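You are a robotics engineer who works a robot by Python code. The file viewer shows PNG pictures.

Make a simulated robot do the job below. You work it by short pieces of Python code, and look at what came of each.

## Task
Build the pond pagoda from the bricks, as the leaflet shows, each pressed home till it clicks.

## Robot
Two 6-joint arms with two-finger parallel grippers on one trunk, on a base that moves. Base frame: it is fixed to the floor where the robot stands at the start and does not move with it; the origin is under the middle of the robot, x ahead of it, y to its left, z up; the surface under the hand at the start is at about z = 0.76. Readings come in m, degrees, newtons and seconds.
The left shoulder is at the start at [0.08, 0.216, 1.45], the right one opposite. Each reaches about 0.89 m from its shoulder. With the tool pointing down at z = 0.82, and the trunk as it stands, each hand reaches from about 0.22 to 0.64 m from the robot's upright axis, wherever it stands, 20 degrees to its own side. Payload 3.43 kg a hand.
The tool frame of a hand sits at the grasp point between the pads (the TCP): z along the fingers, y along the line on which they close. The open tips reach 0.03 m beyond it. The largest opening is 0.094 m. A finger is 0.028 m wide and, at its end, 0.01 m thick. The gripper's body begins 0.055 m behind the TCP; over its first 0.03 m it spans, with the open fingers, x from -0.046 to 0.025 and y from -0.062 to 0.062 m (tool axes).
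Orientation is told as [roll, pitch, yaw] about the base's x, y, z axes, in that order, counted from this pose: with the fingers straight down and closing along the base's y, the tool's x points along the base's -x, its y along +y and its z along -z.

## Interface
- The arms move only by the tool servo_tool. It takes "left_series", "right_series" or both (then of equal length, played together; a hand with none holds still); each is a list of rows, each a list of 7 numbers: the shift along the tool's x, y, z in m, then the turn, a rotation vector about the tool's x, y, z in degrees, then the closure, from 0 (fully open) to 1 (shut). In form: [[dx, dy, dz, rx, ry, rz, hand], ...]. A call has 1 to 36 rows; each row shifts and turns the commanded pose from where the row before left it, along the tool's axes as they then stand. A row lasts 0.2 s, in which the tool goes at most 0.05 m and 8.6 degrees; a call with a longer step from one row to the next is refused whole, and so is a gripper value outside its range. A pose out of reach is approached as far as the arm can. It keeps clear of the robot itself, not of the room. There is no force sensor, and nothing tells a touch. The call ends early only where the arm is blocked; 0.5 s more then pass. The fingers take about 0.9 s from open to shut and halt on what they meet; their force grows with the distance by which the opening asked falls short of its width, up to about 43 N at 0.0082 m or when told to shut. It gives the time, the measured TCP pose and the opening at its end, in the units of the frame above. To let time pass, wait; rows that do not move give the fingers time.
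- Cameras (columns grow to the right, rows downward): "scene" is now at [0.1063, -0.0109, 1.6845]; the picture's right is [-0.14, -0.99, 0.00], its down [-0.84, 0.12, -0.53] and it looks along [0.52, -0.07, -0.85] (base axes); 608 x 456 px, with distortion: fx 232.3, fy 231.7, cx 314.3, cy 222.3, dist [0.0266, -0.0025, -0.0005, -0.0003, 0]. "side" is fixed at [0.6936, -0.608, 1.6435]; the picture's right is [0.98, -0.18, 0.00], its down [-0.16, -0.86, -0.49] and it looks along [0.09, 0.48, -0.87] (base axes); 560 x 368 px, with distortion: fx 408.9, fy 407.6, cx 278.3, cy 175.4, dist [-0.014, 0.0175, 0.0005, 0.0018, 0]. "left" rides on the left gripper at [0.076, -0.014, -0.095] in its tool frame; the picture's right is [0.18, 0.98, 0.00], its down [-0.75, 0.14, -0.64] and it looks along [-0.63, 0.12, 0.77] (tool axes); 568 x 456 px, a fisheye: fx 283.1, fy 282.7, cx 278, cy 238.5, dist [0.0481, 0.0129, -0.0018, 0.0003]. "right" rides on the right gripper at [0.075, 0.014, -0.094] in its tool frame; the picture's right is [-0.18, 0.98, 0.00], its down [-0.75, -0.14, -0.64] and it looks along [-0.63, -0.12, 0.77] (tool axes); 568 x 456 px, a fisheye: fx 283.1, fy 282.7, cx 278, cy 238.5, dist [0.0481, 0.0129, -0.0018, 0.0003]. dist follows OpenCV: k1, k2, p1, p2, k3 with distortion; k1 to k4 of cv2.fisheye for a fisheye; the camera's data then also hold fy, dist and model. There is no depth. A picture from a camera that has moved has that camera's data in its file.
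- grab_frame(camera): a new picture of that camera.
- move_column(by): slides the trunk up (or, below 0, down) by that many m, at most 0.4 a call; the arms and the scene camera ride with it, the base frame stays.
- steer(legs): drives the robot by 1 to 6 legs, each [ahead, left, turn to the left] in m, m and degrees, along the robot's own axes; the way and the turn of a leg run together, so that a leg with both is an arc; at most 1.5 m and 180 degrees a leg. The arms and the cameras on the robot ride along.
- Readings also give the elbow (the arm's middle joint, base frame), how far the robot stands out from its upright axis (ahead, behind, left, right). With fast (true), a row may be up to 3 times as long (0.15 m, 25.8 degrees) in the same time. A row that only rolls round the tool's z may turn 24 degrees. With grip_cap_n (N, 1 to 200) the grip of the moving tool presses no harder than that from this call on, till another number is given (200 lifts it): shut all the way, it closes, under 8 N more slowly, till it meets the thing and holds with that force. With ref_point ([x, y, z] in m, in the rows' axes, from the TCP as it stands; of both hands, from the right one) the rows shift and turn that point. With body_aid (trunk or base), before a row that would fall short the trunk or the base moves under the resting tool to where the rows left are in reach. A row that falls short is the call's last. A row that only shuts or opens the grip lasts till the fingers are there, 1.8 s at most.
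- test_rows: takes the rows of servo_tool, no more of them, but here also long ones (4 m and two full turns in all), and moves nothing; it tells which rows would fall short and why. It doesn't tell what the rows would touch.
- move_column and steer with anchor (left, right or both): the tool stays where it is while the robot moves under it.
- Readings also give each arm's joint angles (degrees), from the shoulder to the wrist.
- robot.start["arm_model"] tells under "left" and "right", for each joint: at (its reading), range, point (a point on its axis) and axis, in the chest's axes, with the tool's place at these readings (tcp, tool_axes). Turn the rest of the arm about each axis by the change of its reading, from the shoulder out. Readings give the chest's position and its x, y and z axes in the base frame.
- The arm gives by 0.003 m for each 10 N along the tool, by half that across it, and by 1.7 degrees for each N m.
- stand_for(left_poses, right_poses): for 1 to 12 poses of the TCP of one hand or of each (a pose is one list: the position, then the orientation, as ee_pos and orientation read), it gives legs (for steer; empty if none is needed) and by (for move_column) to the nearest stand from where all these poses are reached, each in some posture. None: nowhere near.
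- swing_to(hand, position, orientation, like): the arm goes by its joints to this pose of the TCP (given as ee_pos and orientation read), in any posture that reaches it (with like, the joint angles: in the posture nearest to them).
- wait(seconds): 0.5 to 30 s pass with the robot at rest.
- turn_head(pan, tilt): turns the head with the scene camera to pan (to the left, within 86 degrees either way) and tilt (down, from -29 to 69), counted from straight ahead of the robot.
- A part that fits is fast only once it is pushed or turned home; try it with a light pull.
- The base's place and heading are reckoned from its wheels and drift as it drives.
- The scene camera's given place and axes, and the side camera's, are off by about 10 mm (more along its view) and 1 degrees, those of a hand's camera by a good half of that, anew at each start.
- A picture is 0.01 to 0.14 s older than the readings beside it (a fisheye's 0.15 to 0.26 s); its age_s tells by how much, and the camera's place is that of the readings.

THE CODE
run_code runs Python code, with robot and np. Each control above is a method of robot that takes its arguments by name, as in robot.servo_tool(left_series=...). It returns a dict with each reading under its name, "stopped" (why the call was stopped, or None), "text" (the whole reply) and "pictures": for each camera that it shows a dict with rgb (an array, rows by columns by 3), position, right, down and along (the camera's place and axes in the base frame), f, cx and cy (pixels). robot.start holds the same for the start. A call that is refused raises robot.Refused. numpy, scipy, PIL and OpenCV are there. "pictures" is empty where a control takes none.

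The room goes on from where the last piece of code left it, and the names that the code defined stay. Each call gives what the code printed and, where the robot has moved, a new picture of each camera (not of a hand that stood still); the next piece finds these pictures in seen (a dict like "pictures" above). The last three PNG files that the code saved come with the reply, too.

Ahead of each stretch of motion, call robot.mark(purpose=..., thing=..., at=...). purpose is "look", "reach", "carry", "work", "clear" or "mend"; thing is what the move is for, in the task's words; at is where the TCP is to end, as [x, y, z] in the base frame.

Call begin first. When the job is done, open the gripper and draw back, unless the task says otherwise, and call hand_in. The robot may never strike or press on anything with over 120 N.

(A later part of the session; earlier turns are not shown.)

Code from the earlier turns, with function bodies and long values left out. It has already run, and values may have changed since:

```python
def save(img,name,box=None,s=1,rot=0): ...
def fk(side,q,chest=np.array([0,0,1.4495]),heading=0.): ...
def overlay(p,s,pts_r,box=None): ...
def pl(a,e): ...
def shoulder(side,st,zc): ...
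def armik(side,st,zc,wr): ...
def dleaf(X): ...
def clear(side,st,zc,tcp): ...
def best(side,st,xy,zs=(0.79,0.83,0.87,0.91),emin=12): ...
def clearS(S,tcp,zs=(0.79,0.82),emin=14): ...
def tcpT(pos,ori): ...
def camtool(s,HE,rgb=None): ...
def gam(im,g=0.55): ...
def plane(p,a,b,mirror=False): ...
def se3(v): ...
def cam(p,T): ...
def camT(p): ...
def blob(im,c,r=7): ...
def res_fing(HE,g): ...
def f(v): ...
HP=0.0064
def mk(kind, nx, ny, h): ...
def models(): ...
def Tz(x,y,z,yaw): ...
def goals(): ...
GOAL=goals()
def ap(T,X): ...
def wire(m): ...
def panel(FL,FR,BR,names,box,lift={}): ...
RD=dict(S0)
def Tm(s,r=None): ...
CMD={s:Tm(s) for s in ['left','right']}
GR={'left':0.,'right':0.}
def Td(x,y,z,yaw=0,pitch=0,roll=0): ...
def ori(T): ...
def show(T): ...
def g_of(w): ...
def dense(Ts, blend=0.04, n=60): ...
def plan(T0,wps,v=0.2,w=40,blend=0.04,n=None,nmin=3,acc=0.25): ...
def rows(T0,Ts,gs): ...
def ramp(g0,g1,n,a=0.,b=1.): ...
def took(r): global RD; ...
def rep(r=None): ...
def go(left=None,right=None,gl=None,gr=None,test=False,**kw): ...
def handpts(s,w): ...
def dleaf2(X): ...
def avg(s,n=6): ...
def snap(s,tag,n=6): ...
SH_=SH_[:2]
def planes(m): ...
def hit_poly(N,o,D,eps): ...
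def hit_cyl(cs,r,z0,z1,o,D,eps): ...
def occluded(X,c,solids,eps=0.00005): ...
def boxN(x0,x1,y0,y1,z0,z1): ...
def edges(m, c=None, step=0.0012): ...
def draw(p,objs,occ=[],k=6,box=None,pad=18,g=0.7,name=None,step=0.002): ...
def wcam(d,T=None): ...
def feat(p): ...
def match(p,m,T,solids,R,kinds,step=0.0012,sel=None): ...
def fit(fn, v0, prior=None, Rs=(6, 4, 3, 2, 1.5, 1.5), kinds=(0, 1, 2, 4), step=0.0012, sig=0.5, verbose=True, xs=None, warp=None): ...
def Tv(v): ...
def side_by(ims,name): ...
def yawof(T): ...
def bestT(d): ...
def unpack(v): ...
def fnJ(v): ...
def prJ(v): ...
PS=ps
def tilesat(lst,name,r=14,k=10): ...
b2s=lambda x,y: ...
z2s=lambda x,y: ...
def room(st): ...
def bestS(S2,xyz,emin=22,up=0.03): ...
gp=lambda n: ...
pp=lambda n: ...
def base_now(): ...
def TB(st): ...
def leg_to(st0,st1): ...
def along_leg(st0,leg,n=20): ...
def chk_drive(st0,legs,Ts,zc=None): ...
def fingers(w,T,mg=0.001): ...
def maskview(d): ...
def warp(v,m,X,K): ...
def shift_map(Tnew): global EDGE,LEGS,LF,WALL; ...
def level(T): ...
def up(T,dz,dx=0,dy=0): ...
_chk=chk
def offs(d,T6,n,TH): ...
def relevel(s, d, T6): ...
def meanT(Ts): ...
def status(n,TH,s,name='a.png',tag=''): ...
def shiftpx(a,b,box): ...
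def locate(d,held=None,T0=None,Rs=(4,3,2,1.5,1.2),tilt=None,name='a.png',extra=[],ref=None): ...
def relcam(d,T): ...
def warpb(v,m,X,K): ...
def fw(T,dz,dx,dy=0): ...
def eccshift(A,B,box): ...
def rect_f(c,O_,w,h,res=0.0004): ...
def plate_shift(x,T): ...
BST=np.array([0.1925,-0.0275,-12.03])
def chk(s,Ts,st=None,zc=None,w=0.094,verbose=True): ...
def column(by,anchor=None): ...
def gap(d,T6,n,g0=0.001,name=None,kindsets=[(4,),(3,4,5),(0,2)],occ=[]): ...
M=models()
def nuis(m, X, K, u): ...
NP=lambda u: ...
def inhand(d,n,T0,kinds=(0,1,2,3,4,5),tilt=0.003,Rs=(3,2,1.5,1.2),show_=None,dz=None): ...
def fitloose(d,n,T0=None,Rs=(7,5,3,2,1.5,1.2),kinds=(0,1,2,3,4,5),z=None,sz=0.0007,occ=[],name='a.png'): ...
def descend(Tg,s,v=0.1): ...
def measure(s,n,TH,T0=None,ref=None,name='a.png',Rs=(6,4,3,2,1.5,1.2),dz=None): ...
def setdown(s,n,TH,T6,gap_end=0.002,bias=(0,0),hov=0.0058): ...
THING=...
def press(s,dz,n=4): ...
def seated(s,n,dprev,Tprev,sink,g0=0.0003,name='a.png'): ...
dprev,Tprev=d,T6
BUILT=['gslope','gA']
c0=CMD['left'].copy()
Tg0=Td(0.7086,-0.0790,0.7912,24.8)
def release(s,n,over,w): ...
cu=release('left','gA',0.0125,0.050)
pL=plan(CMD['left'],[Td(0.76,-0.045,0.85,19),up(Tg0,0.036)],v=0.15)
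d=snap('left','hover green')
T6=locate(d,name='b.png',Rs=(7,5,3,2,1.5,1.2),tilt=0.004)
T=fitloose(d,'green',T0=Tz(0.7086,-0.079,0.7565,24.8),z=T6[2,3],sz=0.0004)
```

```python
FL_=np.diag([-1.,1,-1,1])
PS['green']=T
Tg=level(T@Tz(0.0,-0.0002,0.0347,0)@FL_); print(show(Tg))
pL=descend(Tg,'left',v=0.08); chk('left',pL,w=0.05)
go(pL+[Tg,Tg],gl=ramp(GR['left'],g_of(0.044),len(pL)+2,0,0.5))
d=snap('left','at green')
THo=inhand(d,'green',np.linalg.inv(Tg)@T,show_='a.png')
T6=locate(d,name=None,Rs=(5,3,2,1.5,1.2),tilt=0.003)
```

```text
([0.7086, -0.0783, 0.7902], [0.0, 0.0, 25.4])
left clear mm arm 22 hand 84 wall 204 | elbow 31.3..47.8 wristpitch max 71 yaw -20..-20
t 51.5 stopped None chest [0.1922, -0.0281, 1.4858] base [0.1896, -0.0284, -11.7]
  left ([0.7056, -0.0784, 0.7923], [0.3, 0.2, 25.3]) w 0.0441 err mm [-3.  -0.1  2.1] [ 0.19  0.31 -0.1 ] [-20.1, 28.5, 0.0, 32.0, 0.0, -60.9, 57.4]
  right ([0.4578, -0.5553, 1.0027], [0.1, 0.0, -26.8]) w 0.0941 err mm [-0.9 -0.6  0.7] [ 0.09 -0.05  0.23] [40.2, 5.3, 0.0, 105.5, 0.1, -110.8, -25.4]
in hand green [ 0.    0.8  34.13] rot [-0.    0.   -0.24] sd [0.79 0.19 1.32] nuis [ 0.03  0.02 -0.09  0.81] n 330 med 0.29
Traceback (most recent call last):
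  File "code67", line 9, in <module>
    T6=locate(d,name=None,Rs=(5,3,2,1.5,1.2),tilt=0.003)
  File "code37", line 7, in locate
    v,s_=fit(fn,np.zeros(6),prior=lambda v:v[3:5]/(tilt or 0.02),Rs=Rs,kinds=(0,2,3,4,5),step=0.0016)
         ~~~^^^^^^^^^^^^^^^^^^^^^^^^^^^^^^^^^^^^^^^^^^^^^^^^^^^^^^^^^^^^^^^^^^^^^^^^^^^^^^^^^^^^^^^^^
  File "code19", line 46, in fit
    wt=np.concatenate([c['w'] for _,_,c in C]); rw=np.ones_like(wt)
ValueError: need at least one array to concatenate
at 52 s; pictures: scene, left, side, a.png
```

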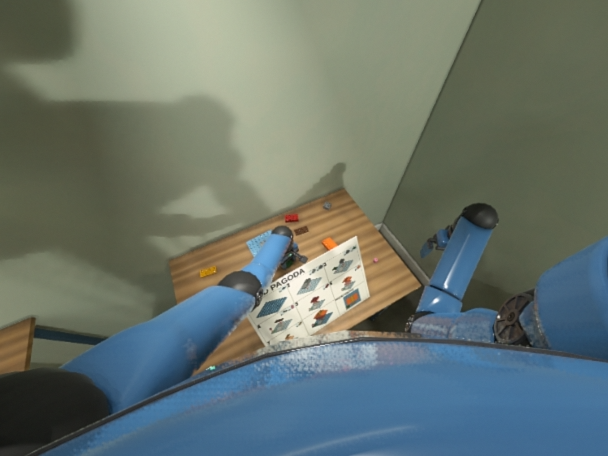

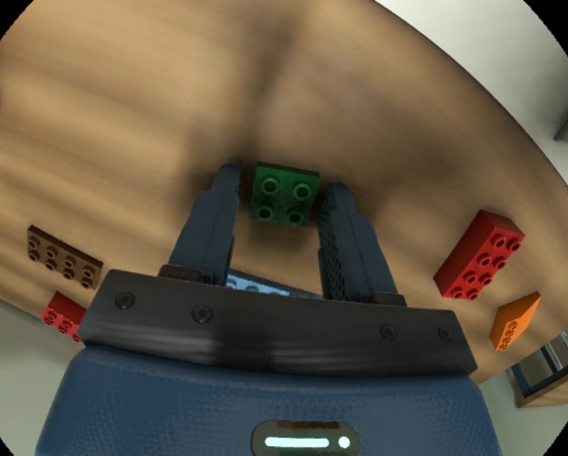

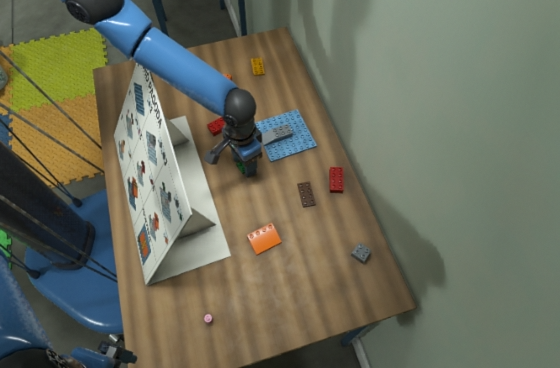

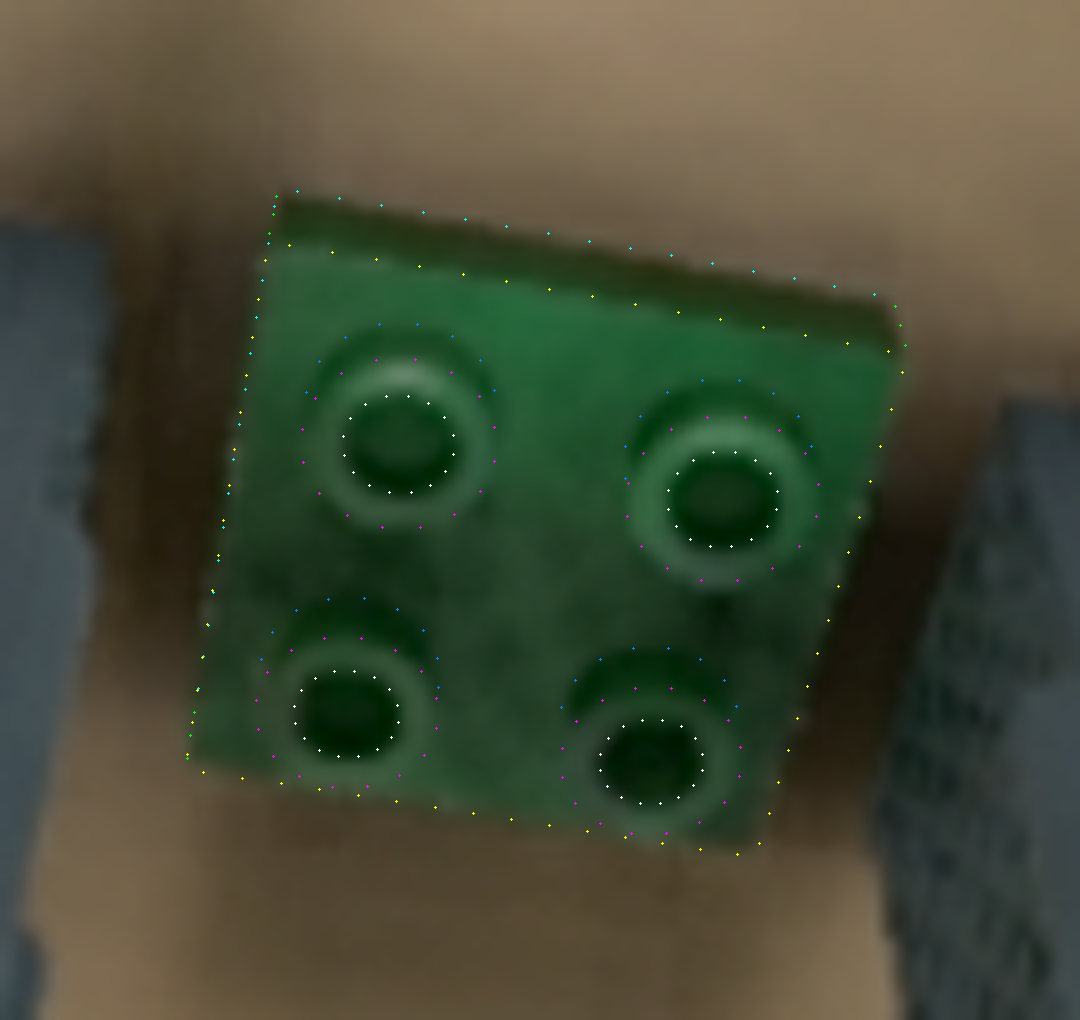

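```python
go([Tg],gl=g_of(0.018))
d=snap('left','gripped green'); THg=inhand(d,'green',THo)
TH=FL_.copy(); TH[:3,3]=[THg[0,3],THg[1,3],THg[2,3]]
Tt=level(PS['plate']@GOAL['green']@np.linalg.inv(TH)); print(show(Tt))
pL=plan(Tg,[up(Tg,0.034),up(Tt,0.028),up(Tt,0.0075)],v=0.15,blend=[0.02,0.015]); o=chk('left',pL,w=0.032); print((o[:,0]*1000).round())
robot.mark(purpose='carry',thing=THING['green'],at=Tt[:3,3].round(4).tolist())
go(pL+[pL[-1]]*2)
d,TH2,T6,E=measure('left','green',TH); offs(d,T6,'green',TH);
```

```text
t 52.5 stopped None chest [0.1923, -0.0281, 1.4858] base [0.1896, -0.0284, -11.7]
  left ([0.7057, -0.0777, 0.791], [0.4, 0.2, 25.3]) w 0.0306 err mm [-2.9  0.6  0.8] [ 0.28  0.35 -0.1 ] [-20.1, 28.2, 0.0, 32.4, 0.0, -61.0, 57.4]
  right ([0.458, -0.5553, 1.0027], [0.1, 0.0, -26.8]) w 0.0941 err mm [-0.7 -0.6  0.7] [ 0.09 -0.05  0.23] [40.2, 5.3, 0.0, 105.5, 0.1, -110.8, -25.4]
in hand green [-1.29  0.32 34.76] rot [-0.    0.   -0.03] sd [0.87 0.24 1.45] nuis [-0.04  0.08 -0.02  0.57] n 243 med 0.28
([0.7661, 0.0351, 0.7976], [0.0, 0.0, 12.03])
left clear mm arm 22 hand 86 wall 136 | elbow 34.5..49.4 wristpitch max 72 yaw -20..-4
[23. 22. 25. 30. 34. 40. 46. 50. 51.]
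t 54.9 stopped None chest [0.192, -0.0278, 1.4858] base [0.1896, -0.0284, -11.7]
  left ([0.7641, 0.0346, 0.8061], [0.1, 0.2, 11.8]) w 0.0306 err mm [-2.  -0.5  1. ] [ 0.06  0.22 -0.23] [-4.3, 27.0, 0.0, 37.7, 0.1, -65.0, 28.1]
  right ([0.4577, -0.5551, 1.0029], [0.1, 0.0, -26.8]) w 0.0941 err mm [-1.  -0.4  0.9] [ 0.09 -0.05  0.23] [40.2, 5.3, 0.0, 105.5, 0.1, -110.8, -25.4]
in hand green [-1.53  0.4  35.2 ] rot [ 0.   -0.   -0.07] sd [0.86 0.23 1.44] nuis [-0.05  0.1   0.02  0.54] n 248 med 0.30
fit [(0, 0, 1093, 0.21), (0, 1, 121, 0.22), (0, 2, 77, 0.21)]
plate [ 0.8261 -0.0019  0.7554] yaw 12.06 tilt [ 0.16 -0.21] sd [0.16 0.1  0.18]
brick rel. to its seat mm [-1.34  1.17  8.1 ] deg [-0.16  0.21 -0.1 ]
brick rel. to its seat mm [-1.57  1.08  8.54] deg [-0.16  0.21 -0.03]
at 55 s; pictures: scene, left, side, a.png
```

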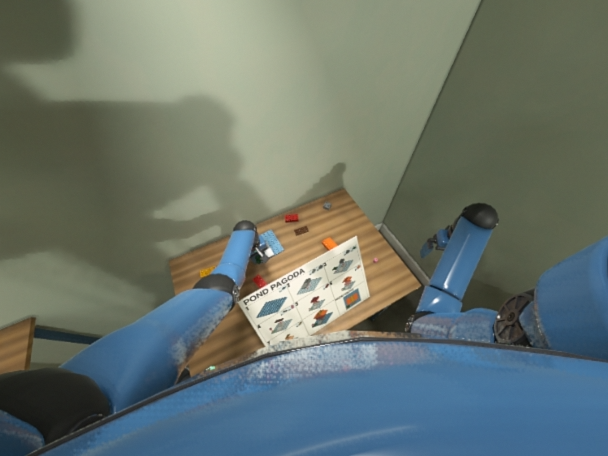

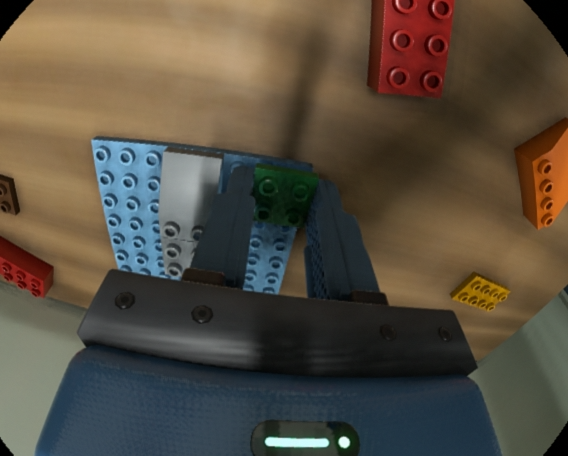

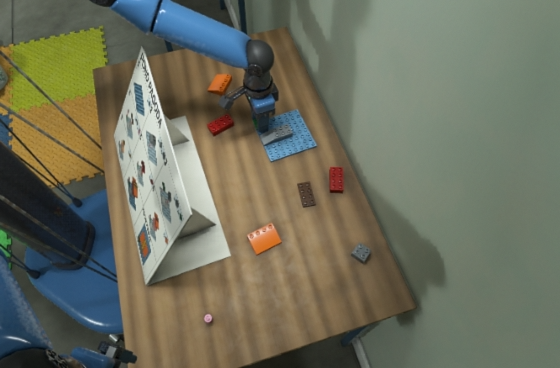

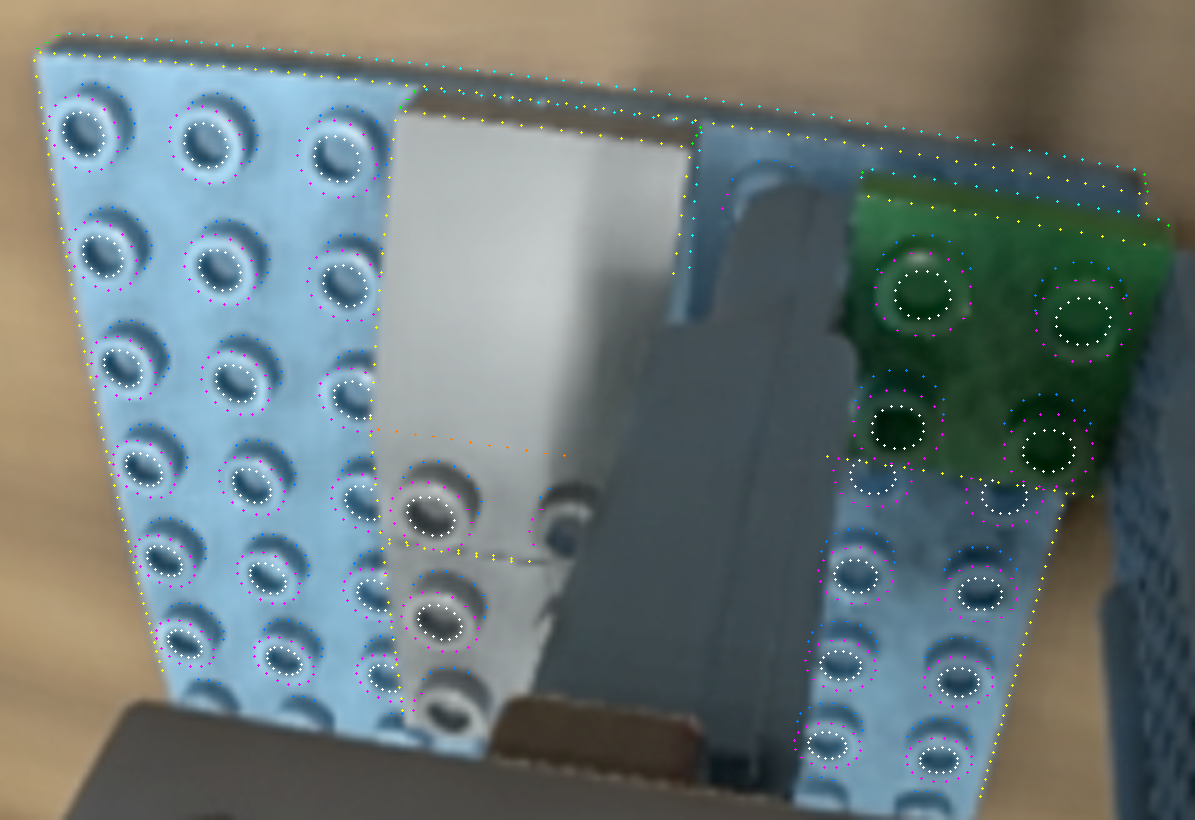

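```python
TH=meanT([TH,TH2])
took(robot.wait(seconds=0.5))
d,TH2,T6,E=measure('left','green',TH,T0=T6,name=None,Rs=(3,2,1.5,1.2)); offs(d,T6,'green',TH);
PS['plate']=Tz(*T6[:3,3],yawof(T6))
Tt=setdown('left','green',TH,T6,gap_end=0.0015)
dprev,Tprev=d,T6
d,TH2,T6,E=measure('left','green',TH,T0=up(T6,-0.002)); offs(d,T6,'green',TH); print(RD['chest axes'][2])
```

```text
in hand green [-1.52  0.4  35.2 ] rot [ 0.   -0.01 -0.33] sd [0.87 0.23 1.46] nuis [-0.06  0.1   0.02  0.56] n 244 med 0.29
fit [(0, 0, 1089, 0.21), (0, 1, 118, 0.17), (0, 2, 75, 0.17)]
plate [ 0.8254 -0.0018  0.7559] yaw 12.02 tilt [ 0.18 -0.17] sd [0.16 0.1  0.18]
brick rel. to its seat mm [-0.77  0.8   7.53] deg [-0.17  0.17 -0.31]
brick rel. to its seat mm [-0.87  0.76  7.75] deg [-0.18  0.17 -0.02]
t 56.9 stopped None chest [0.1921, -0.028, 1.4859] base [0.1896, -0.0284, -11.7]
  left ([0.7661, 0.0344, 0.801], [0.1, 0.2, 11.9]) w 0.0306 err mm [-1.  -0.   2.2] [ 0.06  0.22 -0.15] [-4.3, 28.6, 0.0, 33.8, 0.1, -62.7, 28.1]
  right ([0.4578, -0.5552, 1.0028], [0.1, 0.0, -26.8]) w 0.0941 err mm [-0.9 -0.5  0.8] [ 0.09 -0.05  0.23] [40.2, 5.3, 0.0, 105.5, 0.1, -110.8, -25.4]
in hand green [-1.76  0.47 35.61] rot [ 0.   -0.    0.03] sd [0.87 0.23 1.46] nuis [-0.08  0.1   0.03  0.55] n 242 med 0.25
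fit [(0, 0, 1078, 0.2), (0, 1, 117, 0.16), (0, 2, 63, 0.18)]
plate [ 0.8252 -0.0021  0.7547] yaw 12.00 tilt [ 0.18 -0.13] sd [0.16 0.09 0.17]
brick rel. to its seat mm [0.51 0.32 2.01] deg [-0.18  0.13  0.08]
brick rel. to its seat mm [0.16 0.21 2.64] deg [-0.18  0.13  0.02]
[0.0, -0.0001, 1.0]
at 57 s; pictures: scene, left, side, a.png
```

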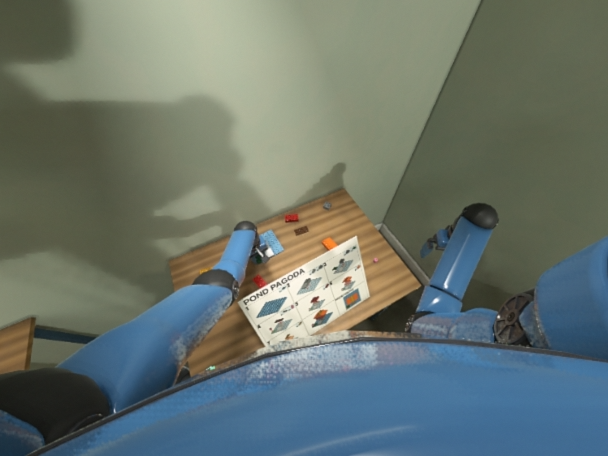

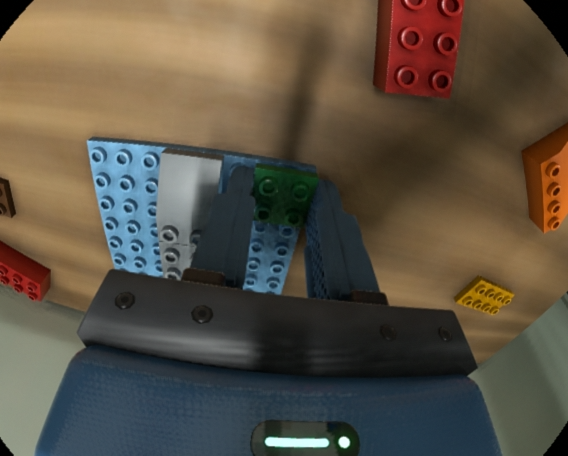

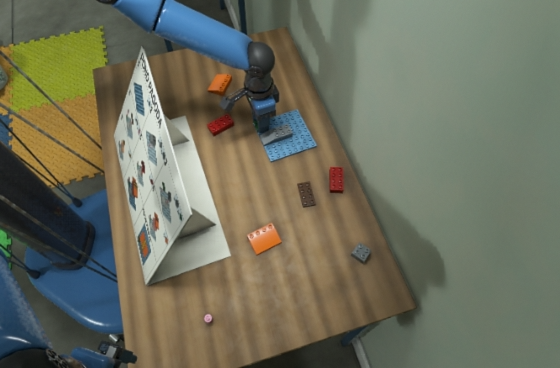

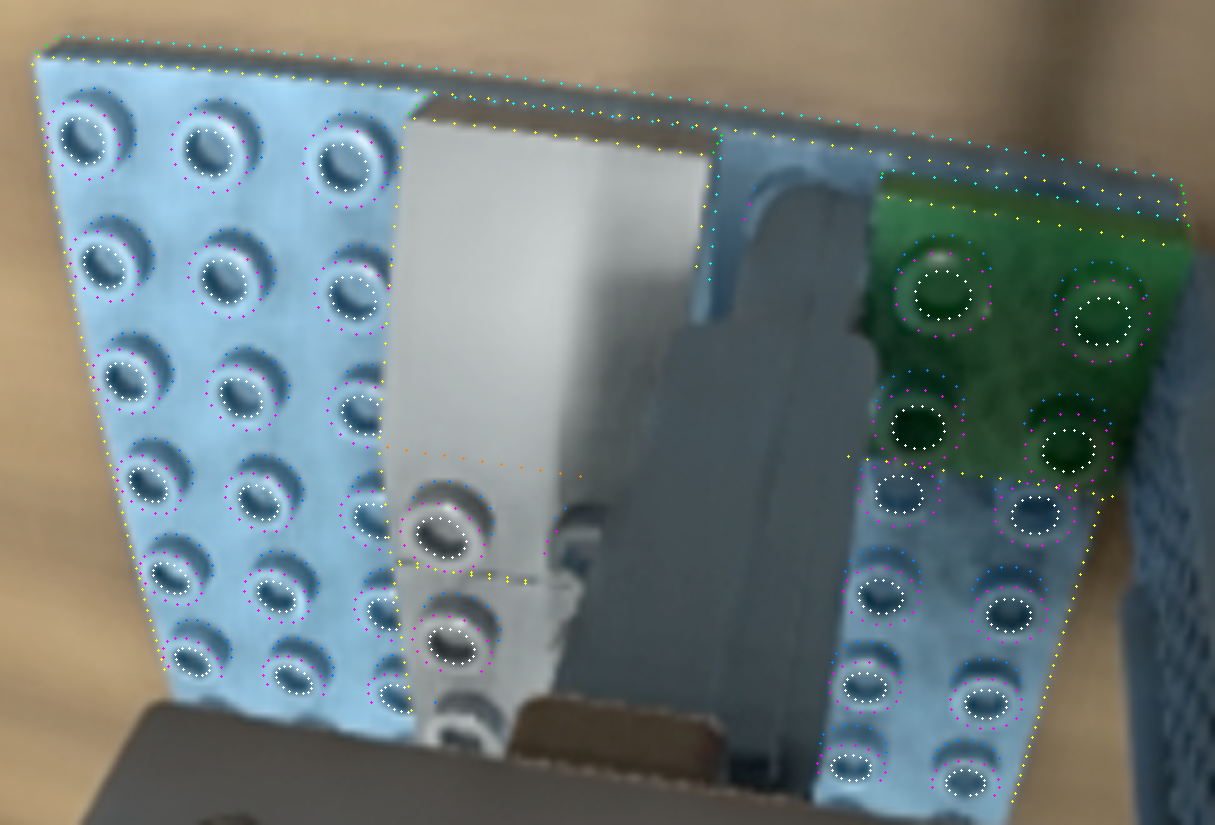

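```python
c0=CMD['left'].copy(); g1=g_of(0.038); g2=g_of(0.005)
c1=fw(c0,0.015,0.0012); 
go([c0,fw(c0,0.007,0.0005),c1,c1],gl=[g1,g1,g1,g2])
dprev,Tprev=d,T6
d=snap('left','over green'); T6=locate(d,T0=up(Tprev,0.0011),extra=[(M['green'],up(Tprev,0.004)@GOAL['green'])],name=None,Rs=(5,3,2,1.5,1.2))
print('tool rel. green seat',(np.linalg.inv(T6@GOAL['green'])@d['cmd'])[:3,3]*1000)
save(gam(d['p']['rgb'],0.7),'a.png',(200,110,360,250),7)
```

```text
t 59.2 stopped None chest [0.1924, -0.0281, 1.4858] base [0.1896, -0.0284, -11.7]
  left ([0.7661, 0.034, 0.816], [0.1, 0.2, 11.8]) w 0.0052 err mm [-2.2 -0.7  2.2] [ 0.06  0.22 -0.25] [-4.3, 25.9, 0.0, 41.5, 0.1, -67.6, 28.2]
  right ([0.458, -0.5553, 1.0027], [0.1, 0.0, -26.8]) w 0.0941 err mm [-0.7 -0.6  0.7] [ 0.09 -0.05  0.23] [40.2, 5.3, 0.0, 105.5, 0.1, -110.8, -25.4]
fit [(0, 0, 1093, 0.2), (0, 1, 190, 0.2), (0, 2, 240, 0.2)]
plate [ 0.8263 -0.0018  0.7554] yaw 12.00 tilt [ 0.18 -0.2 ] sd [0.19 0.13 0.26]
tool rel. green seat [-0.9447 -0.1447 52.0557]
at 59 s; pictures: scene, left, side, a.png
```

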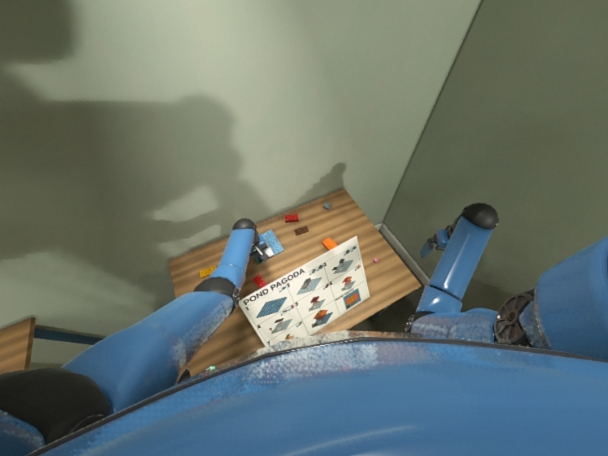

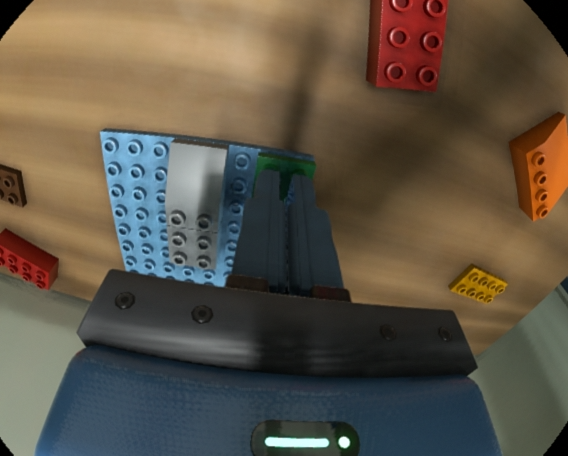

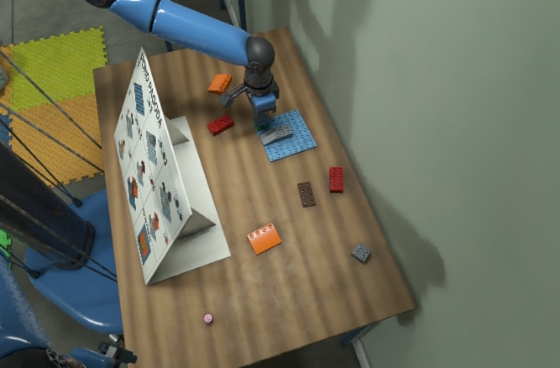

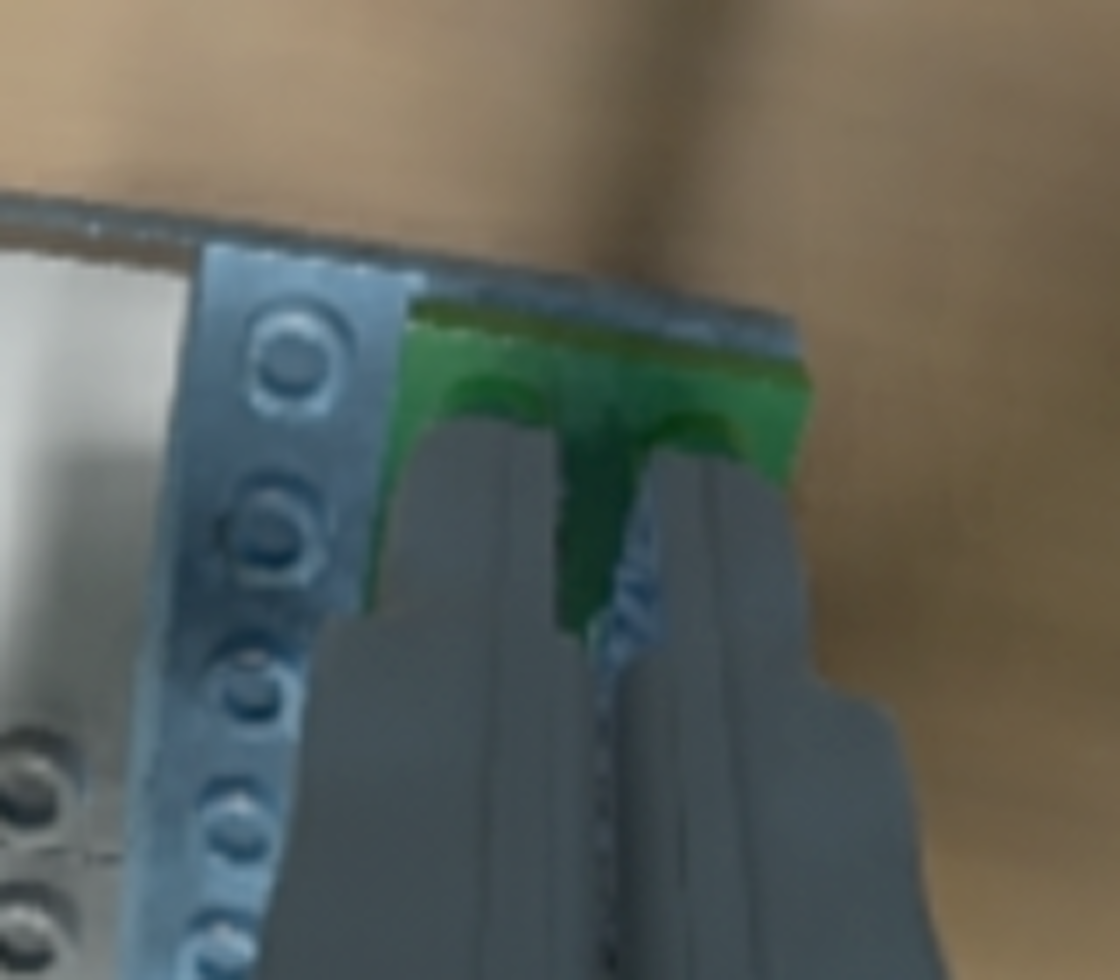

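```python
c0=CMD['left'].copy()
go([fw(c0,-0.004,0.0004),fw(c0,-0.009,0.0006),fw(c0,-0.014,0.0006),fw(c0,-0.018,0.0006),fw(c0,-0.0195,0.0006),fw(c0,-0.0195,0.0006),fw(c0,-0.0195,0.0006)])
dprev,Tprev=d,T6
d,T6=seated('left','green',dprev,Tprev,0.0086,name=None)
save(gam(d['p']['rgb'],0.7),'a.png',(200,130,360,230),8)
```

```text
t 60.7 stopped None chest [0.1864, -0.0279, 1.4865] base [0.1895, -0.0284, -11.7]
  left ([0.7683, 0.0338, 0.8072], [0.1, 0.1, 11.9]) w 0.0052 err mm [-0.6 -1.  12.9] [ 0.08  0.12 -0.15] [-4.1, 30.0, 0.0, 32.0, 0.1, -62.5, 28.0]
  right ([0.4546, -0.5542, 1.0025], [0.3, -0.2, -26.8]) w 0.0941 err mm [-4.1  0.5  0.5] [ 0.18 -0.31  0.24] [40.2, 5.2, 0.0, 105.4, 0.1, -110.7, -25.4]
fit [(0, 0, 972, 0.22), (0, 1, 186, 0.2), (0, 2, 233, 0.17)]
plate [ 0.8262 -0.0025  0.7442] yaw 11.93 tilt [ 0.16 -0.17] sd [0.19 0.13 0.24]
Traceback (most recent call last):
  File "code71", line 5, in <module>
    d,T6=seated('left','green',dprev,Tprev,0.0086,name=None)
         ~~~~~~^^^^^^^^^^^^^^^^^^^^^^^^^^^^^^^^^^^^^^^^^^^^^
  File "code64", line 7, in seated
    gap(d,T6,n,g0,name=name,occ=[(M[b],T6@GOAL[b]) for b in BUILT]); print('tool above plate top mm %.2f'%(((np.linalg.inv(d['cmd'])@T6@Tz(*(np.linalg.inv(T6)@d['cmd'])[:2,3],HP,0))[2,3])*1000),'chest pitch',RD['chest axes'][2]); return d,T6
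    ~~~^^^^^^^^^^^^^^^^^^^^^^^^^^^^^^^^^^^^^^^^^^^^^^^^^^^^^^^^^^^^
  File "code55", line 10, in gap
    v,s_=fit(lambda v:[(pc,[(M[n],T6@GOAL[n]@Tz(0,0,v[0],0))],oc)],[g0],Rs=(3,2,1.5,1.2),kinds=kinds,verbose=False); out.append('%s %.2f (%.2f, n %d)'%(kinds,v[0]*1000,np.median(np.abs(fit.r[0])),len(fit.r[0])))
         ~~~^^^^^^^^^^^^^^^^^^^^^^^^^^^^^^^^^^^^^^^^^^^^^^^^^^^^^^^^^^^^^^^^^^^^^^^^^^^^^^^^^^^^^^^^^^^^^^^^^^^^^^^
  File "code19", line 46, in fit
    wt=np.concatenate([c['w'] for _,_,c in C]); rw=np.ones_like(wt)
ValueError: need at least one array to concatenate
at 61 s; pictures: scene, right, left, side
```

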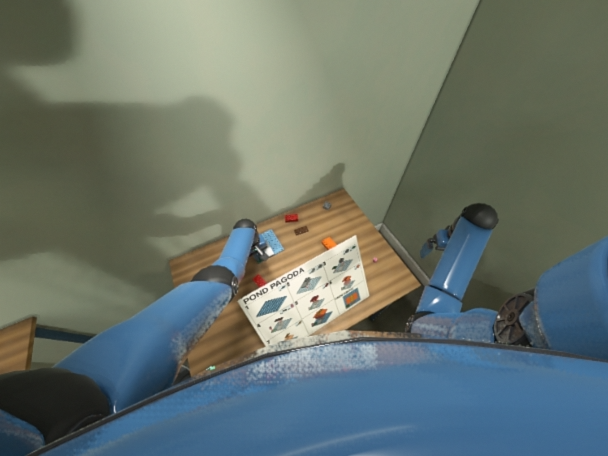

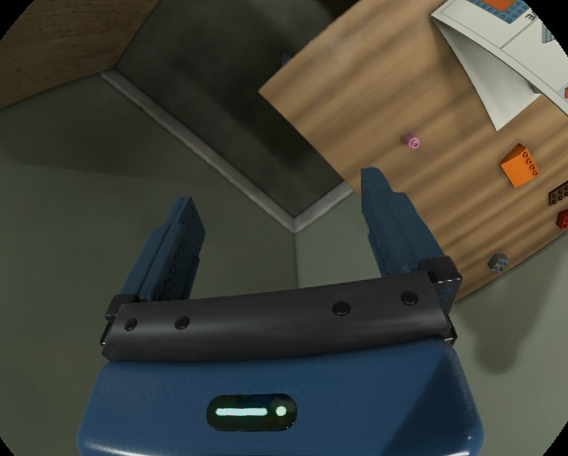

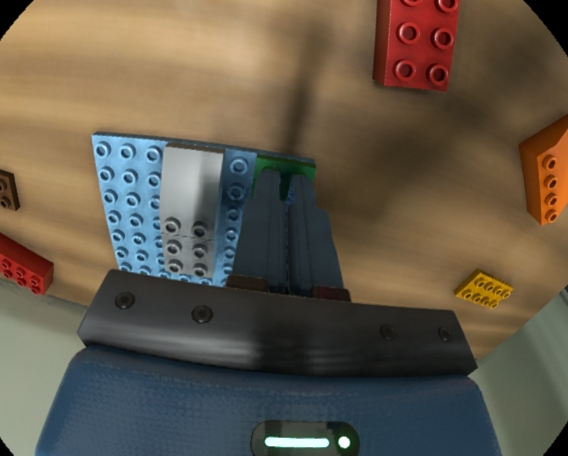

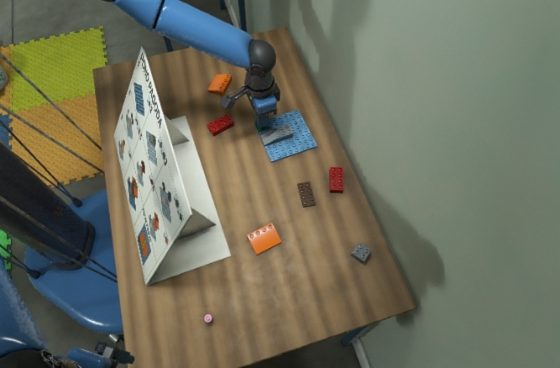

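```python
def gap(d,T6,n,g0=0.001,name=None,kindsets=[(4,),(3,4,5),(0,2)],occ=[]):
    pc=wcam(d); oc=fingers(d['w'],d['cmd'],0.0003)+occ; out=[]; v=[g0]
    for kinds in kindsets:
        try:
            v,s_=fit(lambda v:[(pc,[(M[n],T6@GOAL[n]@Tz(0,0,v[0],0))],oc)],[g0],Rs=(3,2,1.5,1.2),kinds=kinds,verbose=False); out.append('%s %.2f (%.2f, n %d)'%(kinds,v[0]*1000,np.median(np.abs(fit.r[0])),len(fit.r[0])))
        except Exception as e: out.append('%s hidden'%(kinds,))
    print(n,'gap mm',out)
    if name: draw(pc,[(M[n],T6@GOAL[n]@Tz(0,0,v[0],0))],oc,k=None,name=name)
d=SH_[-1]; T6=locate(d,T0=Tz(0.8262,-0.0025,0.7442,11.93),extra=[(M['green'],Tz(0.8262,-0.0025,0.7442,11.93)@GOAL['green'])],name=None,Rs=(2,1.5,1.2))
gap(d,T6,'green',0.0003); print('tool rel. green seat',(np.linalg.inv(T6@GOAL['green'])@d['cmd'])[:3,3]*1000,'expected z',(HP+0.0371)*1000)
save(gam(d['p']['rgb'],0.7),'a.png',(200,130,360,230),8)
BUILT=['gslope','gA','green']; PS['plate']=Tz(0.8255,-0.0023,0.7562,11.95)
# stand for the right arm
gp=lambda n:(PS['plate']@GOAL[n])[:3,3]
tg={'gB':pp('gB')+[0,0,0.040],'p_gB':gp('gB')+[0,0,0.028],'brown':pp('brown')+[0,0,0.034],'p_brown':gp('brown')+[0,0,0.024],'pink':pp('pink')+[0,0,0.040],'p_pink':gp('pink')+[0,0,0.032],'redB':pp('redB')+[0,0,0.040],'redA':pp('redA')+[0,0,0.040],'p_redA':gp('redA')+[0,0,0.028]}
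for h in [30,35,40,45,50,55,60]:
    bestr=None
    for y in np.arange(-0.34,-0.1,0.01):
        st=np.array([0.2,y,h]); st[0]+=(room(st)[0]-0.018)/0.9923
        S2=shoulder('right',st,0)[:2]; cs={n:bestS(S2,x,emin=25,up=0.04) for n,x in tg.items()}; c=min(c[0] for c in cs.values())
        if bestr is None or c>bestr[0]: bestr=(c,st,room(st)[1],S2,cs)
    c,st,ml,S2,cs=bestr; print('%.0f'%(c*1000),st.round(3),'leg %.3f'%ml,S2.round(3),{n:(round(a*1000),round(float(b),3)) for n,(a,b) in cs.items()})
```

```text
fit [(0, 0, 969, 0.22), (0, 1, 187, 0.2), (0, 2, 234, 0.17)]
plate [ 0.8262 -0.0025  0.7442] yaw 11.93 tilt [ 0.15 -0.16] sd [0.19 0.13 0.24]
green gap mm ['(4,) hidden', '(3, 4, 5) 2.48 (1.00, n 5)', '(0, 2) -1.25 (0.31, n 57)']
tool rel. green seat [-0.2849  0.4222 43.7008] expected z 43.50000000000001
24 [ 0.208 -0.16  30.   ] leg 0.134 [ 0.385 -0.307] {'gB': (30, 1.398), 'p_gB': (47, 1.433), 'brown': (48, 1.478), 'p_brown': (62, 1.449), 'pink': (64, 1.505), 'p_pink': (41, 1.455), 'redB': (27, 1.387), 'redA': (24, 1.505), 'p_redA': (69, 1.451)}
25 [ 0.204 -0.19  35.   ] leg 0.117 [ 0.393 -0.321] {'gB': (38, 1.41), 'p_gB': (47, 1.432), 'brown': (50, 1.482), 'p_brown': (62, 1.447), 'pink': (66, 1.505), 'p_pink': (41, 1.45), 'redB': (30, 1.393), 'redA': (25, 1.499), 'p_redA': (69, 1.448)}
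26 [ 0.2  -0.21 40.  ] leg 0.109 [ 0.4   -0.324] {'gB': (42, 1.419), 'p_gB': (49, 1.436), 'brown': (52, 1.488), 'p_brown': (64, 1.451), 'pink': (66, 1.505), 'p_pink': (42, 1.453), 'redB': (34, 1.401), 'redA': (26, 1.501), 'p_redA': (71, 1.453)}
27 [ 0.197 -0.23  45.   ] leg 0.102 [ 0.406 -0.326] {'gB': (47, 1.427), 'p_gB': (52, 1.441), 'brown': (55, 1.493), 'p_brown': (67, 1.456), 'pink': (66, 1.505), 'p_pink': (44, 1.457), 'redB': (37, 1.408), 'redA': (27, 1.502), 'p_redA': (73, 1.458)}
28 [ 0.196 -0.25  50.   ] leg 0.094 [ 0.412 -0.328] {'gB': (51, 1.435), 'p_gB': (54, 1.446), 'brown': (57, 1.498), 'p_brown': (69, 1.461), 'pink': (65, 1.505), 'p_pink': (46, 1.46), 'redB': (41, 1.415), 'redA': (28, 1.504), 'p_redA': (76, 1.462)}
28 [ 0.197 -0.28  55.   ] leg 0.075 [ 0.419 -0.338] {'gB': (57, 1.444), 'p_gB': (54, 1.444), 'brown': (59, 1.501), 'p_brown': (69, 1.459), 'pink': (67, 1.505), 'p_pink': (45, 1.457), 'redB': (43, 1.42), 'redA': (28, 1.499), 'p_redA': (76, 1.46)}
29 [ 0.198 -0.3   60.   ] leg 0.065 [ 0.425 -0.339] {'gB': (60, 1.45), 'p_gB': (57, 1.449), 'brown': (61, 1.505), 'p_brown': (72, 1.464), 'pink': (66, 1.505), 'p_pink': (47, 1.46), 'redB': (47, 1.426), 'redA': (29, 1.502), 'p_redA': (78, 1.465)}
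at 61 s; pictures: a.png
```

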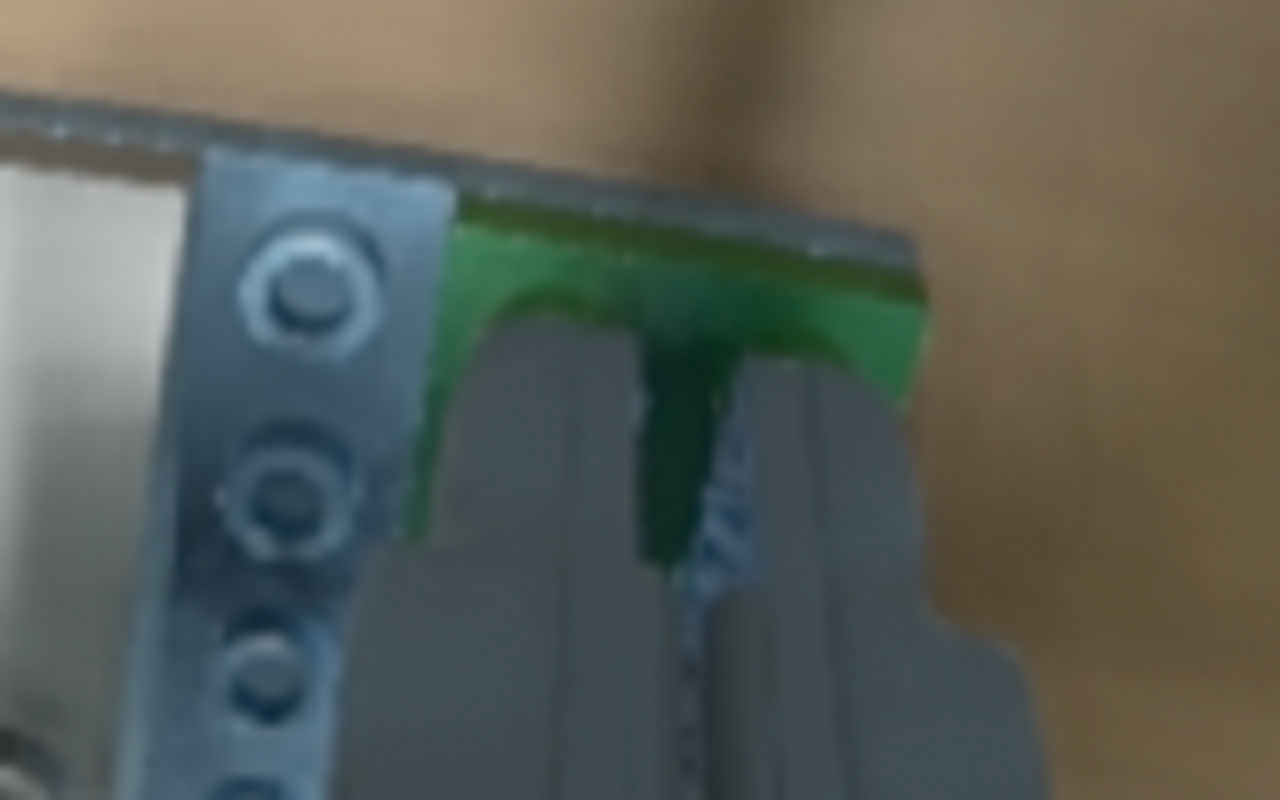

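```python
_cd=chk_drive
def chk_drive(st0,legs,Ts,zc=None):
    rel={s:np.linalg.inv(TB(st0))@T for s,T in Ts.items()}; sts=[]; st=st0
    for l in legs: sts+=along_leg(st,l,30); st=sts[-1]
    rm=np.array([room(x) for x in sts]); print('end',st,'stay margin %.3f leg margin %.3f'%tuple(rm.min(0)),(rm[::3,0]*1000).round())
    for s in Ts:
        o=np.vstack([_chk(s,[TB(x)@rel[s]],x,zc,verbose=False) for x in sts]); print(s,(o[:,:3].min(0)*1000).round(),'ends',show(TB(st)@rel[s]))
c0=CMD['left'].copy(); Tl=Td(0.765,0.075,0.925,12)
pL=plan(c0,[up(c0,0.05),Tl],v=0.18); chk('left',pL,w=0.05)
stB=np.array([0.199,-0.24,48.]); leg=leg_to(BST,stB); print(leg,room(BST),room(stB))
chk_drive(BST,[leg],{'left':Tl,'right':CMD['right']})
```

```text
left clear mm arm 47 hand 119 wall 132 | elbow 33.6..76.3 wristpitch max 93 yaw -4..0
[-0.062238692969127825, -0.21376777752023518, 60.03000000000001] (np.float64(0.021336886169284974), 0.04163654918992095) (np.float64(0.015123208652378681), 0.09802881428092239)
end [ 0.199 -0.24  48.   ] stay margin 0.015 leg margin 0.042 [21. 46. 69. 92. 87. 76. 64. 52. 39. 25.]
left [ 58.  57. 132.] ends ([0.3962, 0.3072, 0.925], [0.0, 0.0, 72.03])
right [ 68.  76. 149.] ends ([0.7887, -0.2728, 1.002], [0.0, 0.0, 33.0])
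at 61 s; pictures: none, as the robot has not moved
```

```python
stB=np.array([0.196,-0.24,48.]); leg=leg_to(BST,stB)
robot.mark(purpose='clear',thing=THING['green'],at=Tl[:3,3].round(4).tolist())
go(pL,gl=ramp(GR['left'],g_of(0.084),len(pL),0.4,1.0))
d=snap('left','left done')
T6=locate(d,name='a.png',Rs=(5,3,2,1.5,1.2))
def drive(leg):
    global BST
    B0=BST.copy(); r=took(robot.steer(legs=[leg])); print(r['stopped'],r['robot x, y, heading']); BST=base_now(); print(B0,BST)
    for s in CMD: CMD[s]=TB(BST)@np.linalg.inv(TB(B0))@CMD[s]
    rep()
robot.mark(purpose='reach',thing=THING['gB'],at=(pp('gB')+[0,0,0.04]).round(4).tolist())
drive(leg)
d=snap('right','after drive B')
```

```text
t 62.4 stopped None chest [0.1921, -0.0281, 1.4873] base [0.1896, -0.0284, -11.7]
  left ([0.7635, 0.0755, 0.9251], [-0.0, 0.2, 11.9]) w 0.0844 err mm [-1.5  0.5  0.1] [-0.04  0.2  -0.1 ] [0.5, 16.7, 0.0, 76.6, 0.1, -93.5, 23.4]
  right ([0.4586, -0.5549, 1.0031], [0.1, -0.1, -26.8]) w 0.0941 err mm [-0.1 -0.2  1.1] [ 0.04 -0.13  0.23] [40.2, 5.3, 0.0, 105.6, 0.1, -110.9, -25.4]
fit [(0, 0, 1706, 0.18), (0, 1, 187, 0.24), (0, 2, 124, 0.22), (0, 3, 236, 0.34)]
plate [ 0.8263 -0.0026  0.7556] yaw 11.94 tilt [ 0.21 -0.02] sd [0.19 0.14 0.36]
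None [0.1898, -0.2414, 47.1]
[  0.1925  -0.0275 -12.03  ] [ 0.194  -0.2419 47.3424]
t 65.4 stopped None chest [0.194, -0.2419, 1.4862] base [0.1898, -0.2414, 47.1]
  left ([0.3959, 0.302, 0.926], [0.1, 0.3, 71.2]) w 0.0844 err mm [-1.6 -1.   1. ] [-0.25  0.19 -0.17] [0.5, 16.7, 0.0, 76.6, 0.1, -93.6, 23.4]
  right ([0.7832, -0.2825, 1.0033], [0.0, 0.0, 32.6]) w 0.0941 err mm [-0.1 -1.1  1.3] [0.   0.   0.26] [40.2, 5.3, 0.0, 105.5, 0.1, -110.8, -25.4]
at 65 s; pictures: scene, right, left, side, a.png
```

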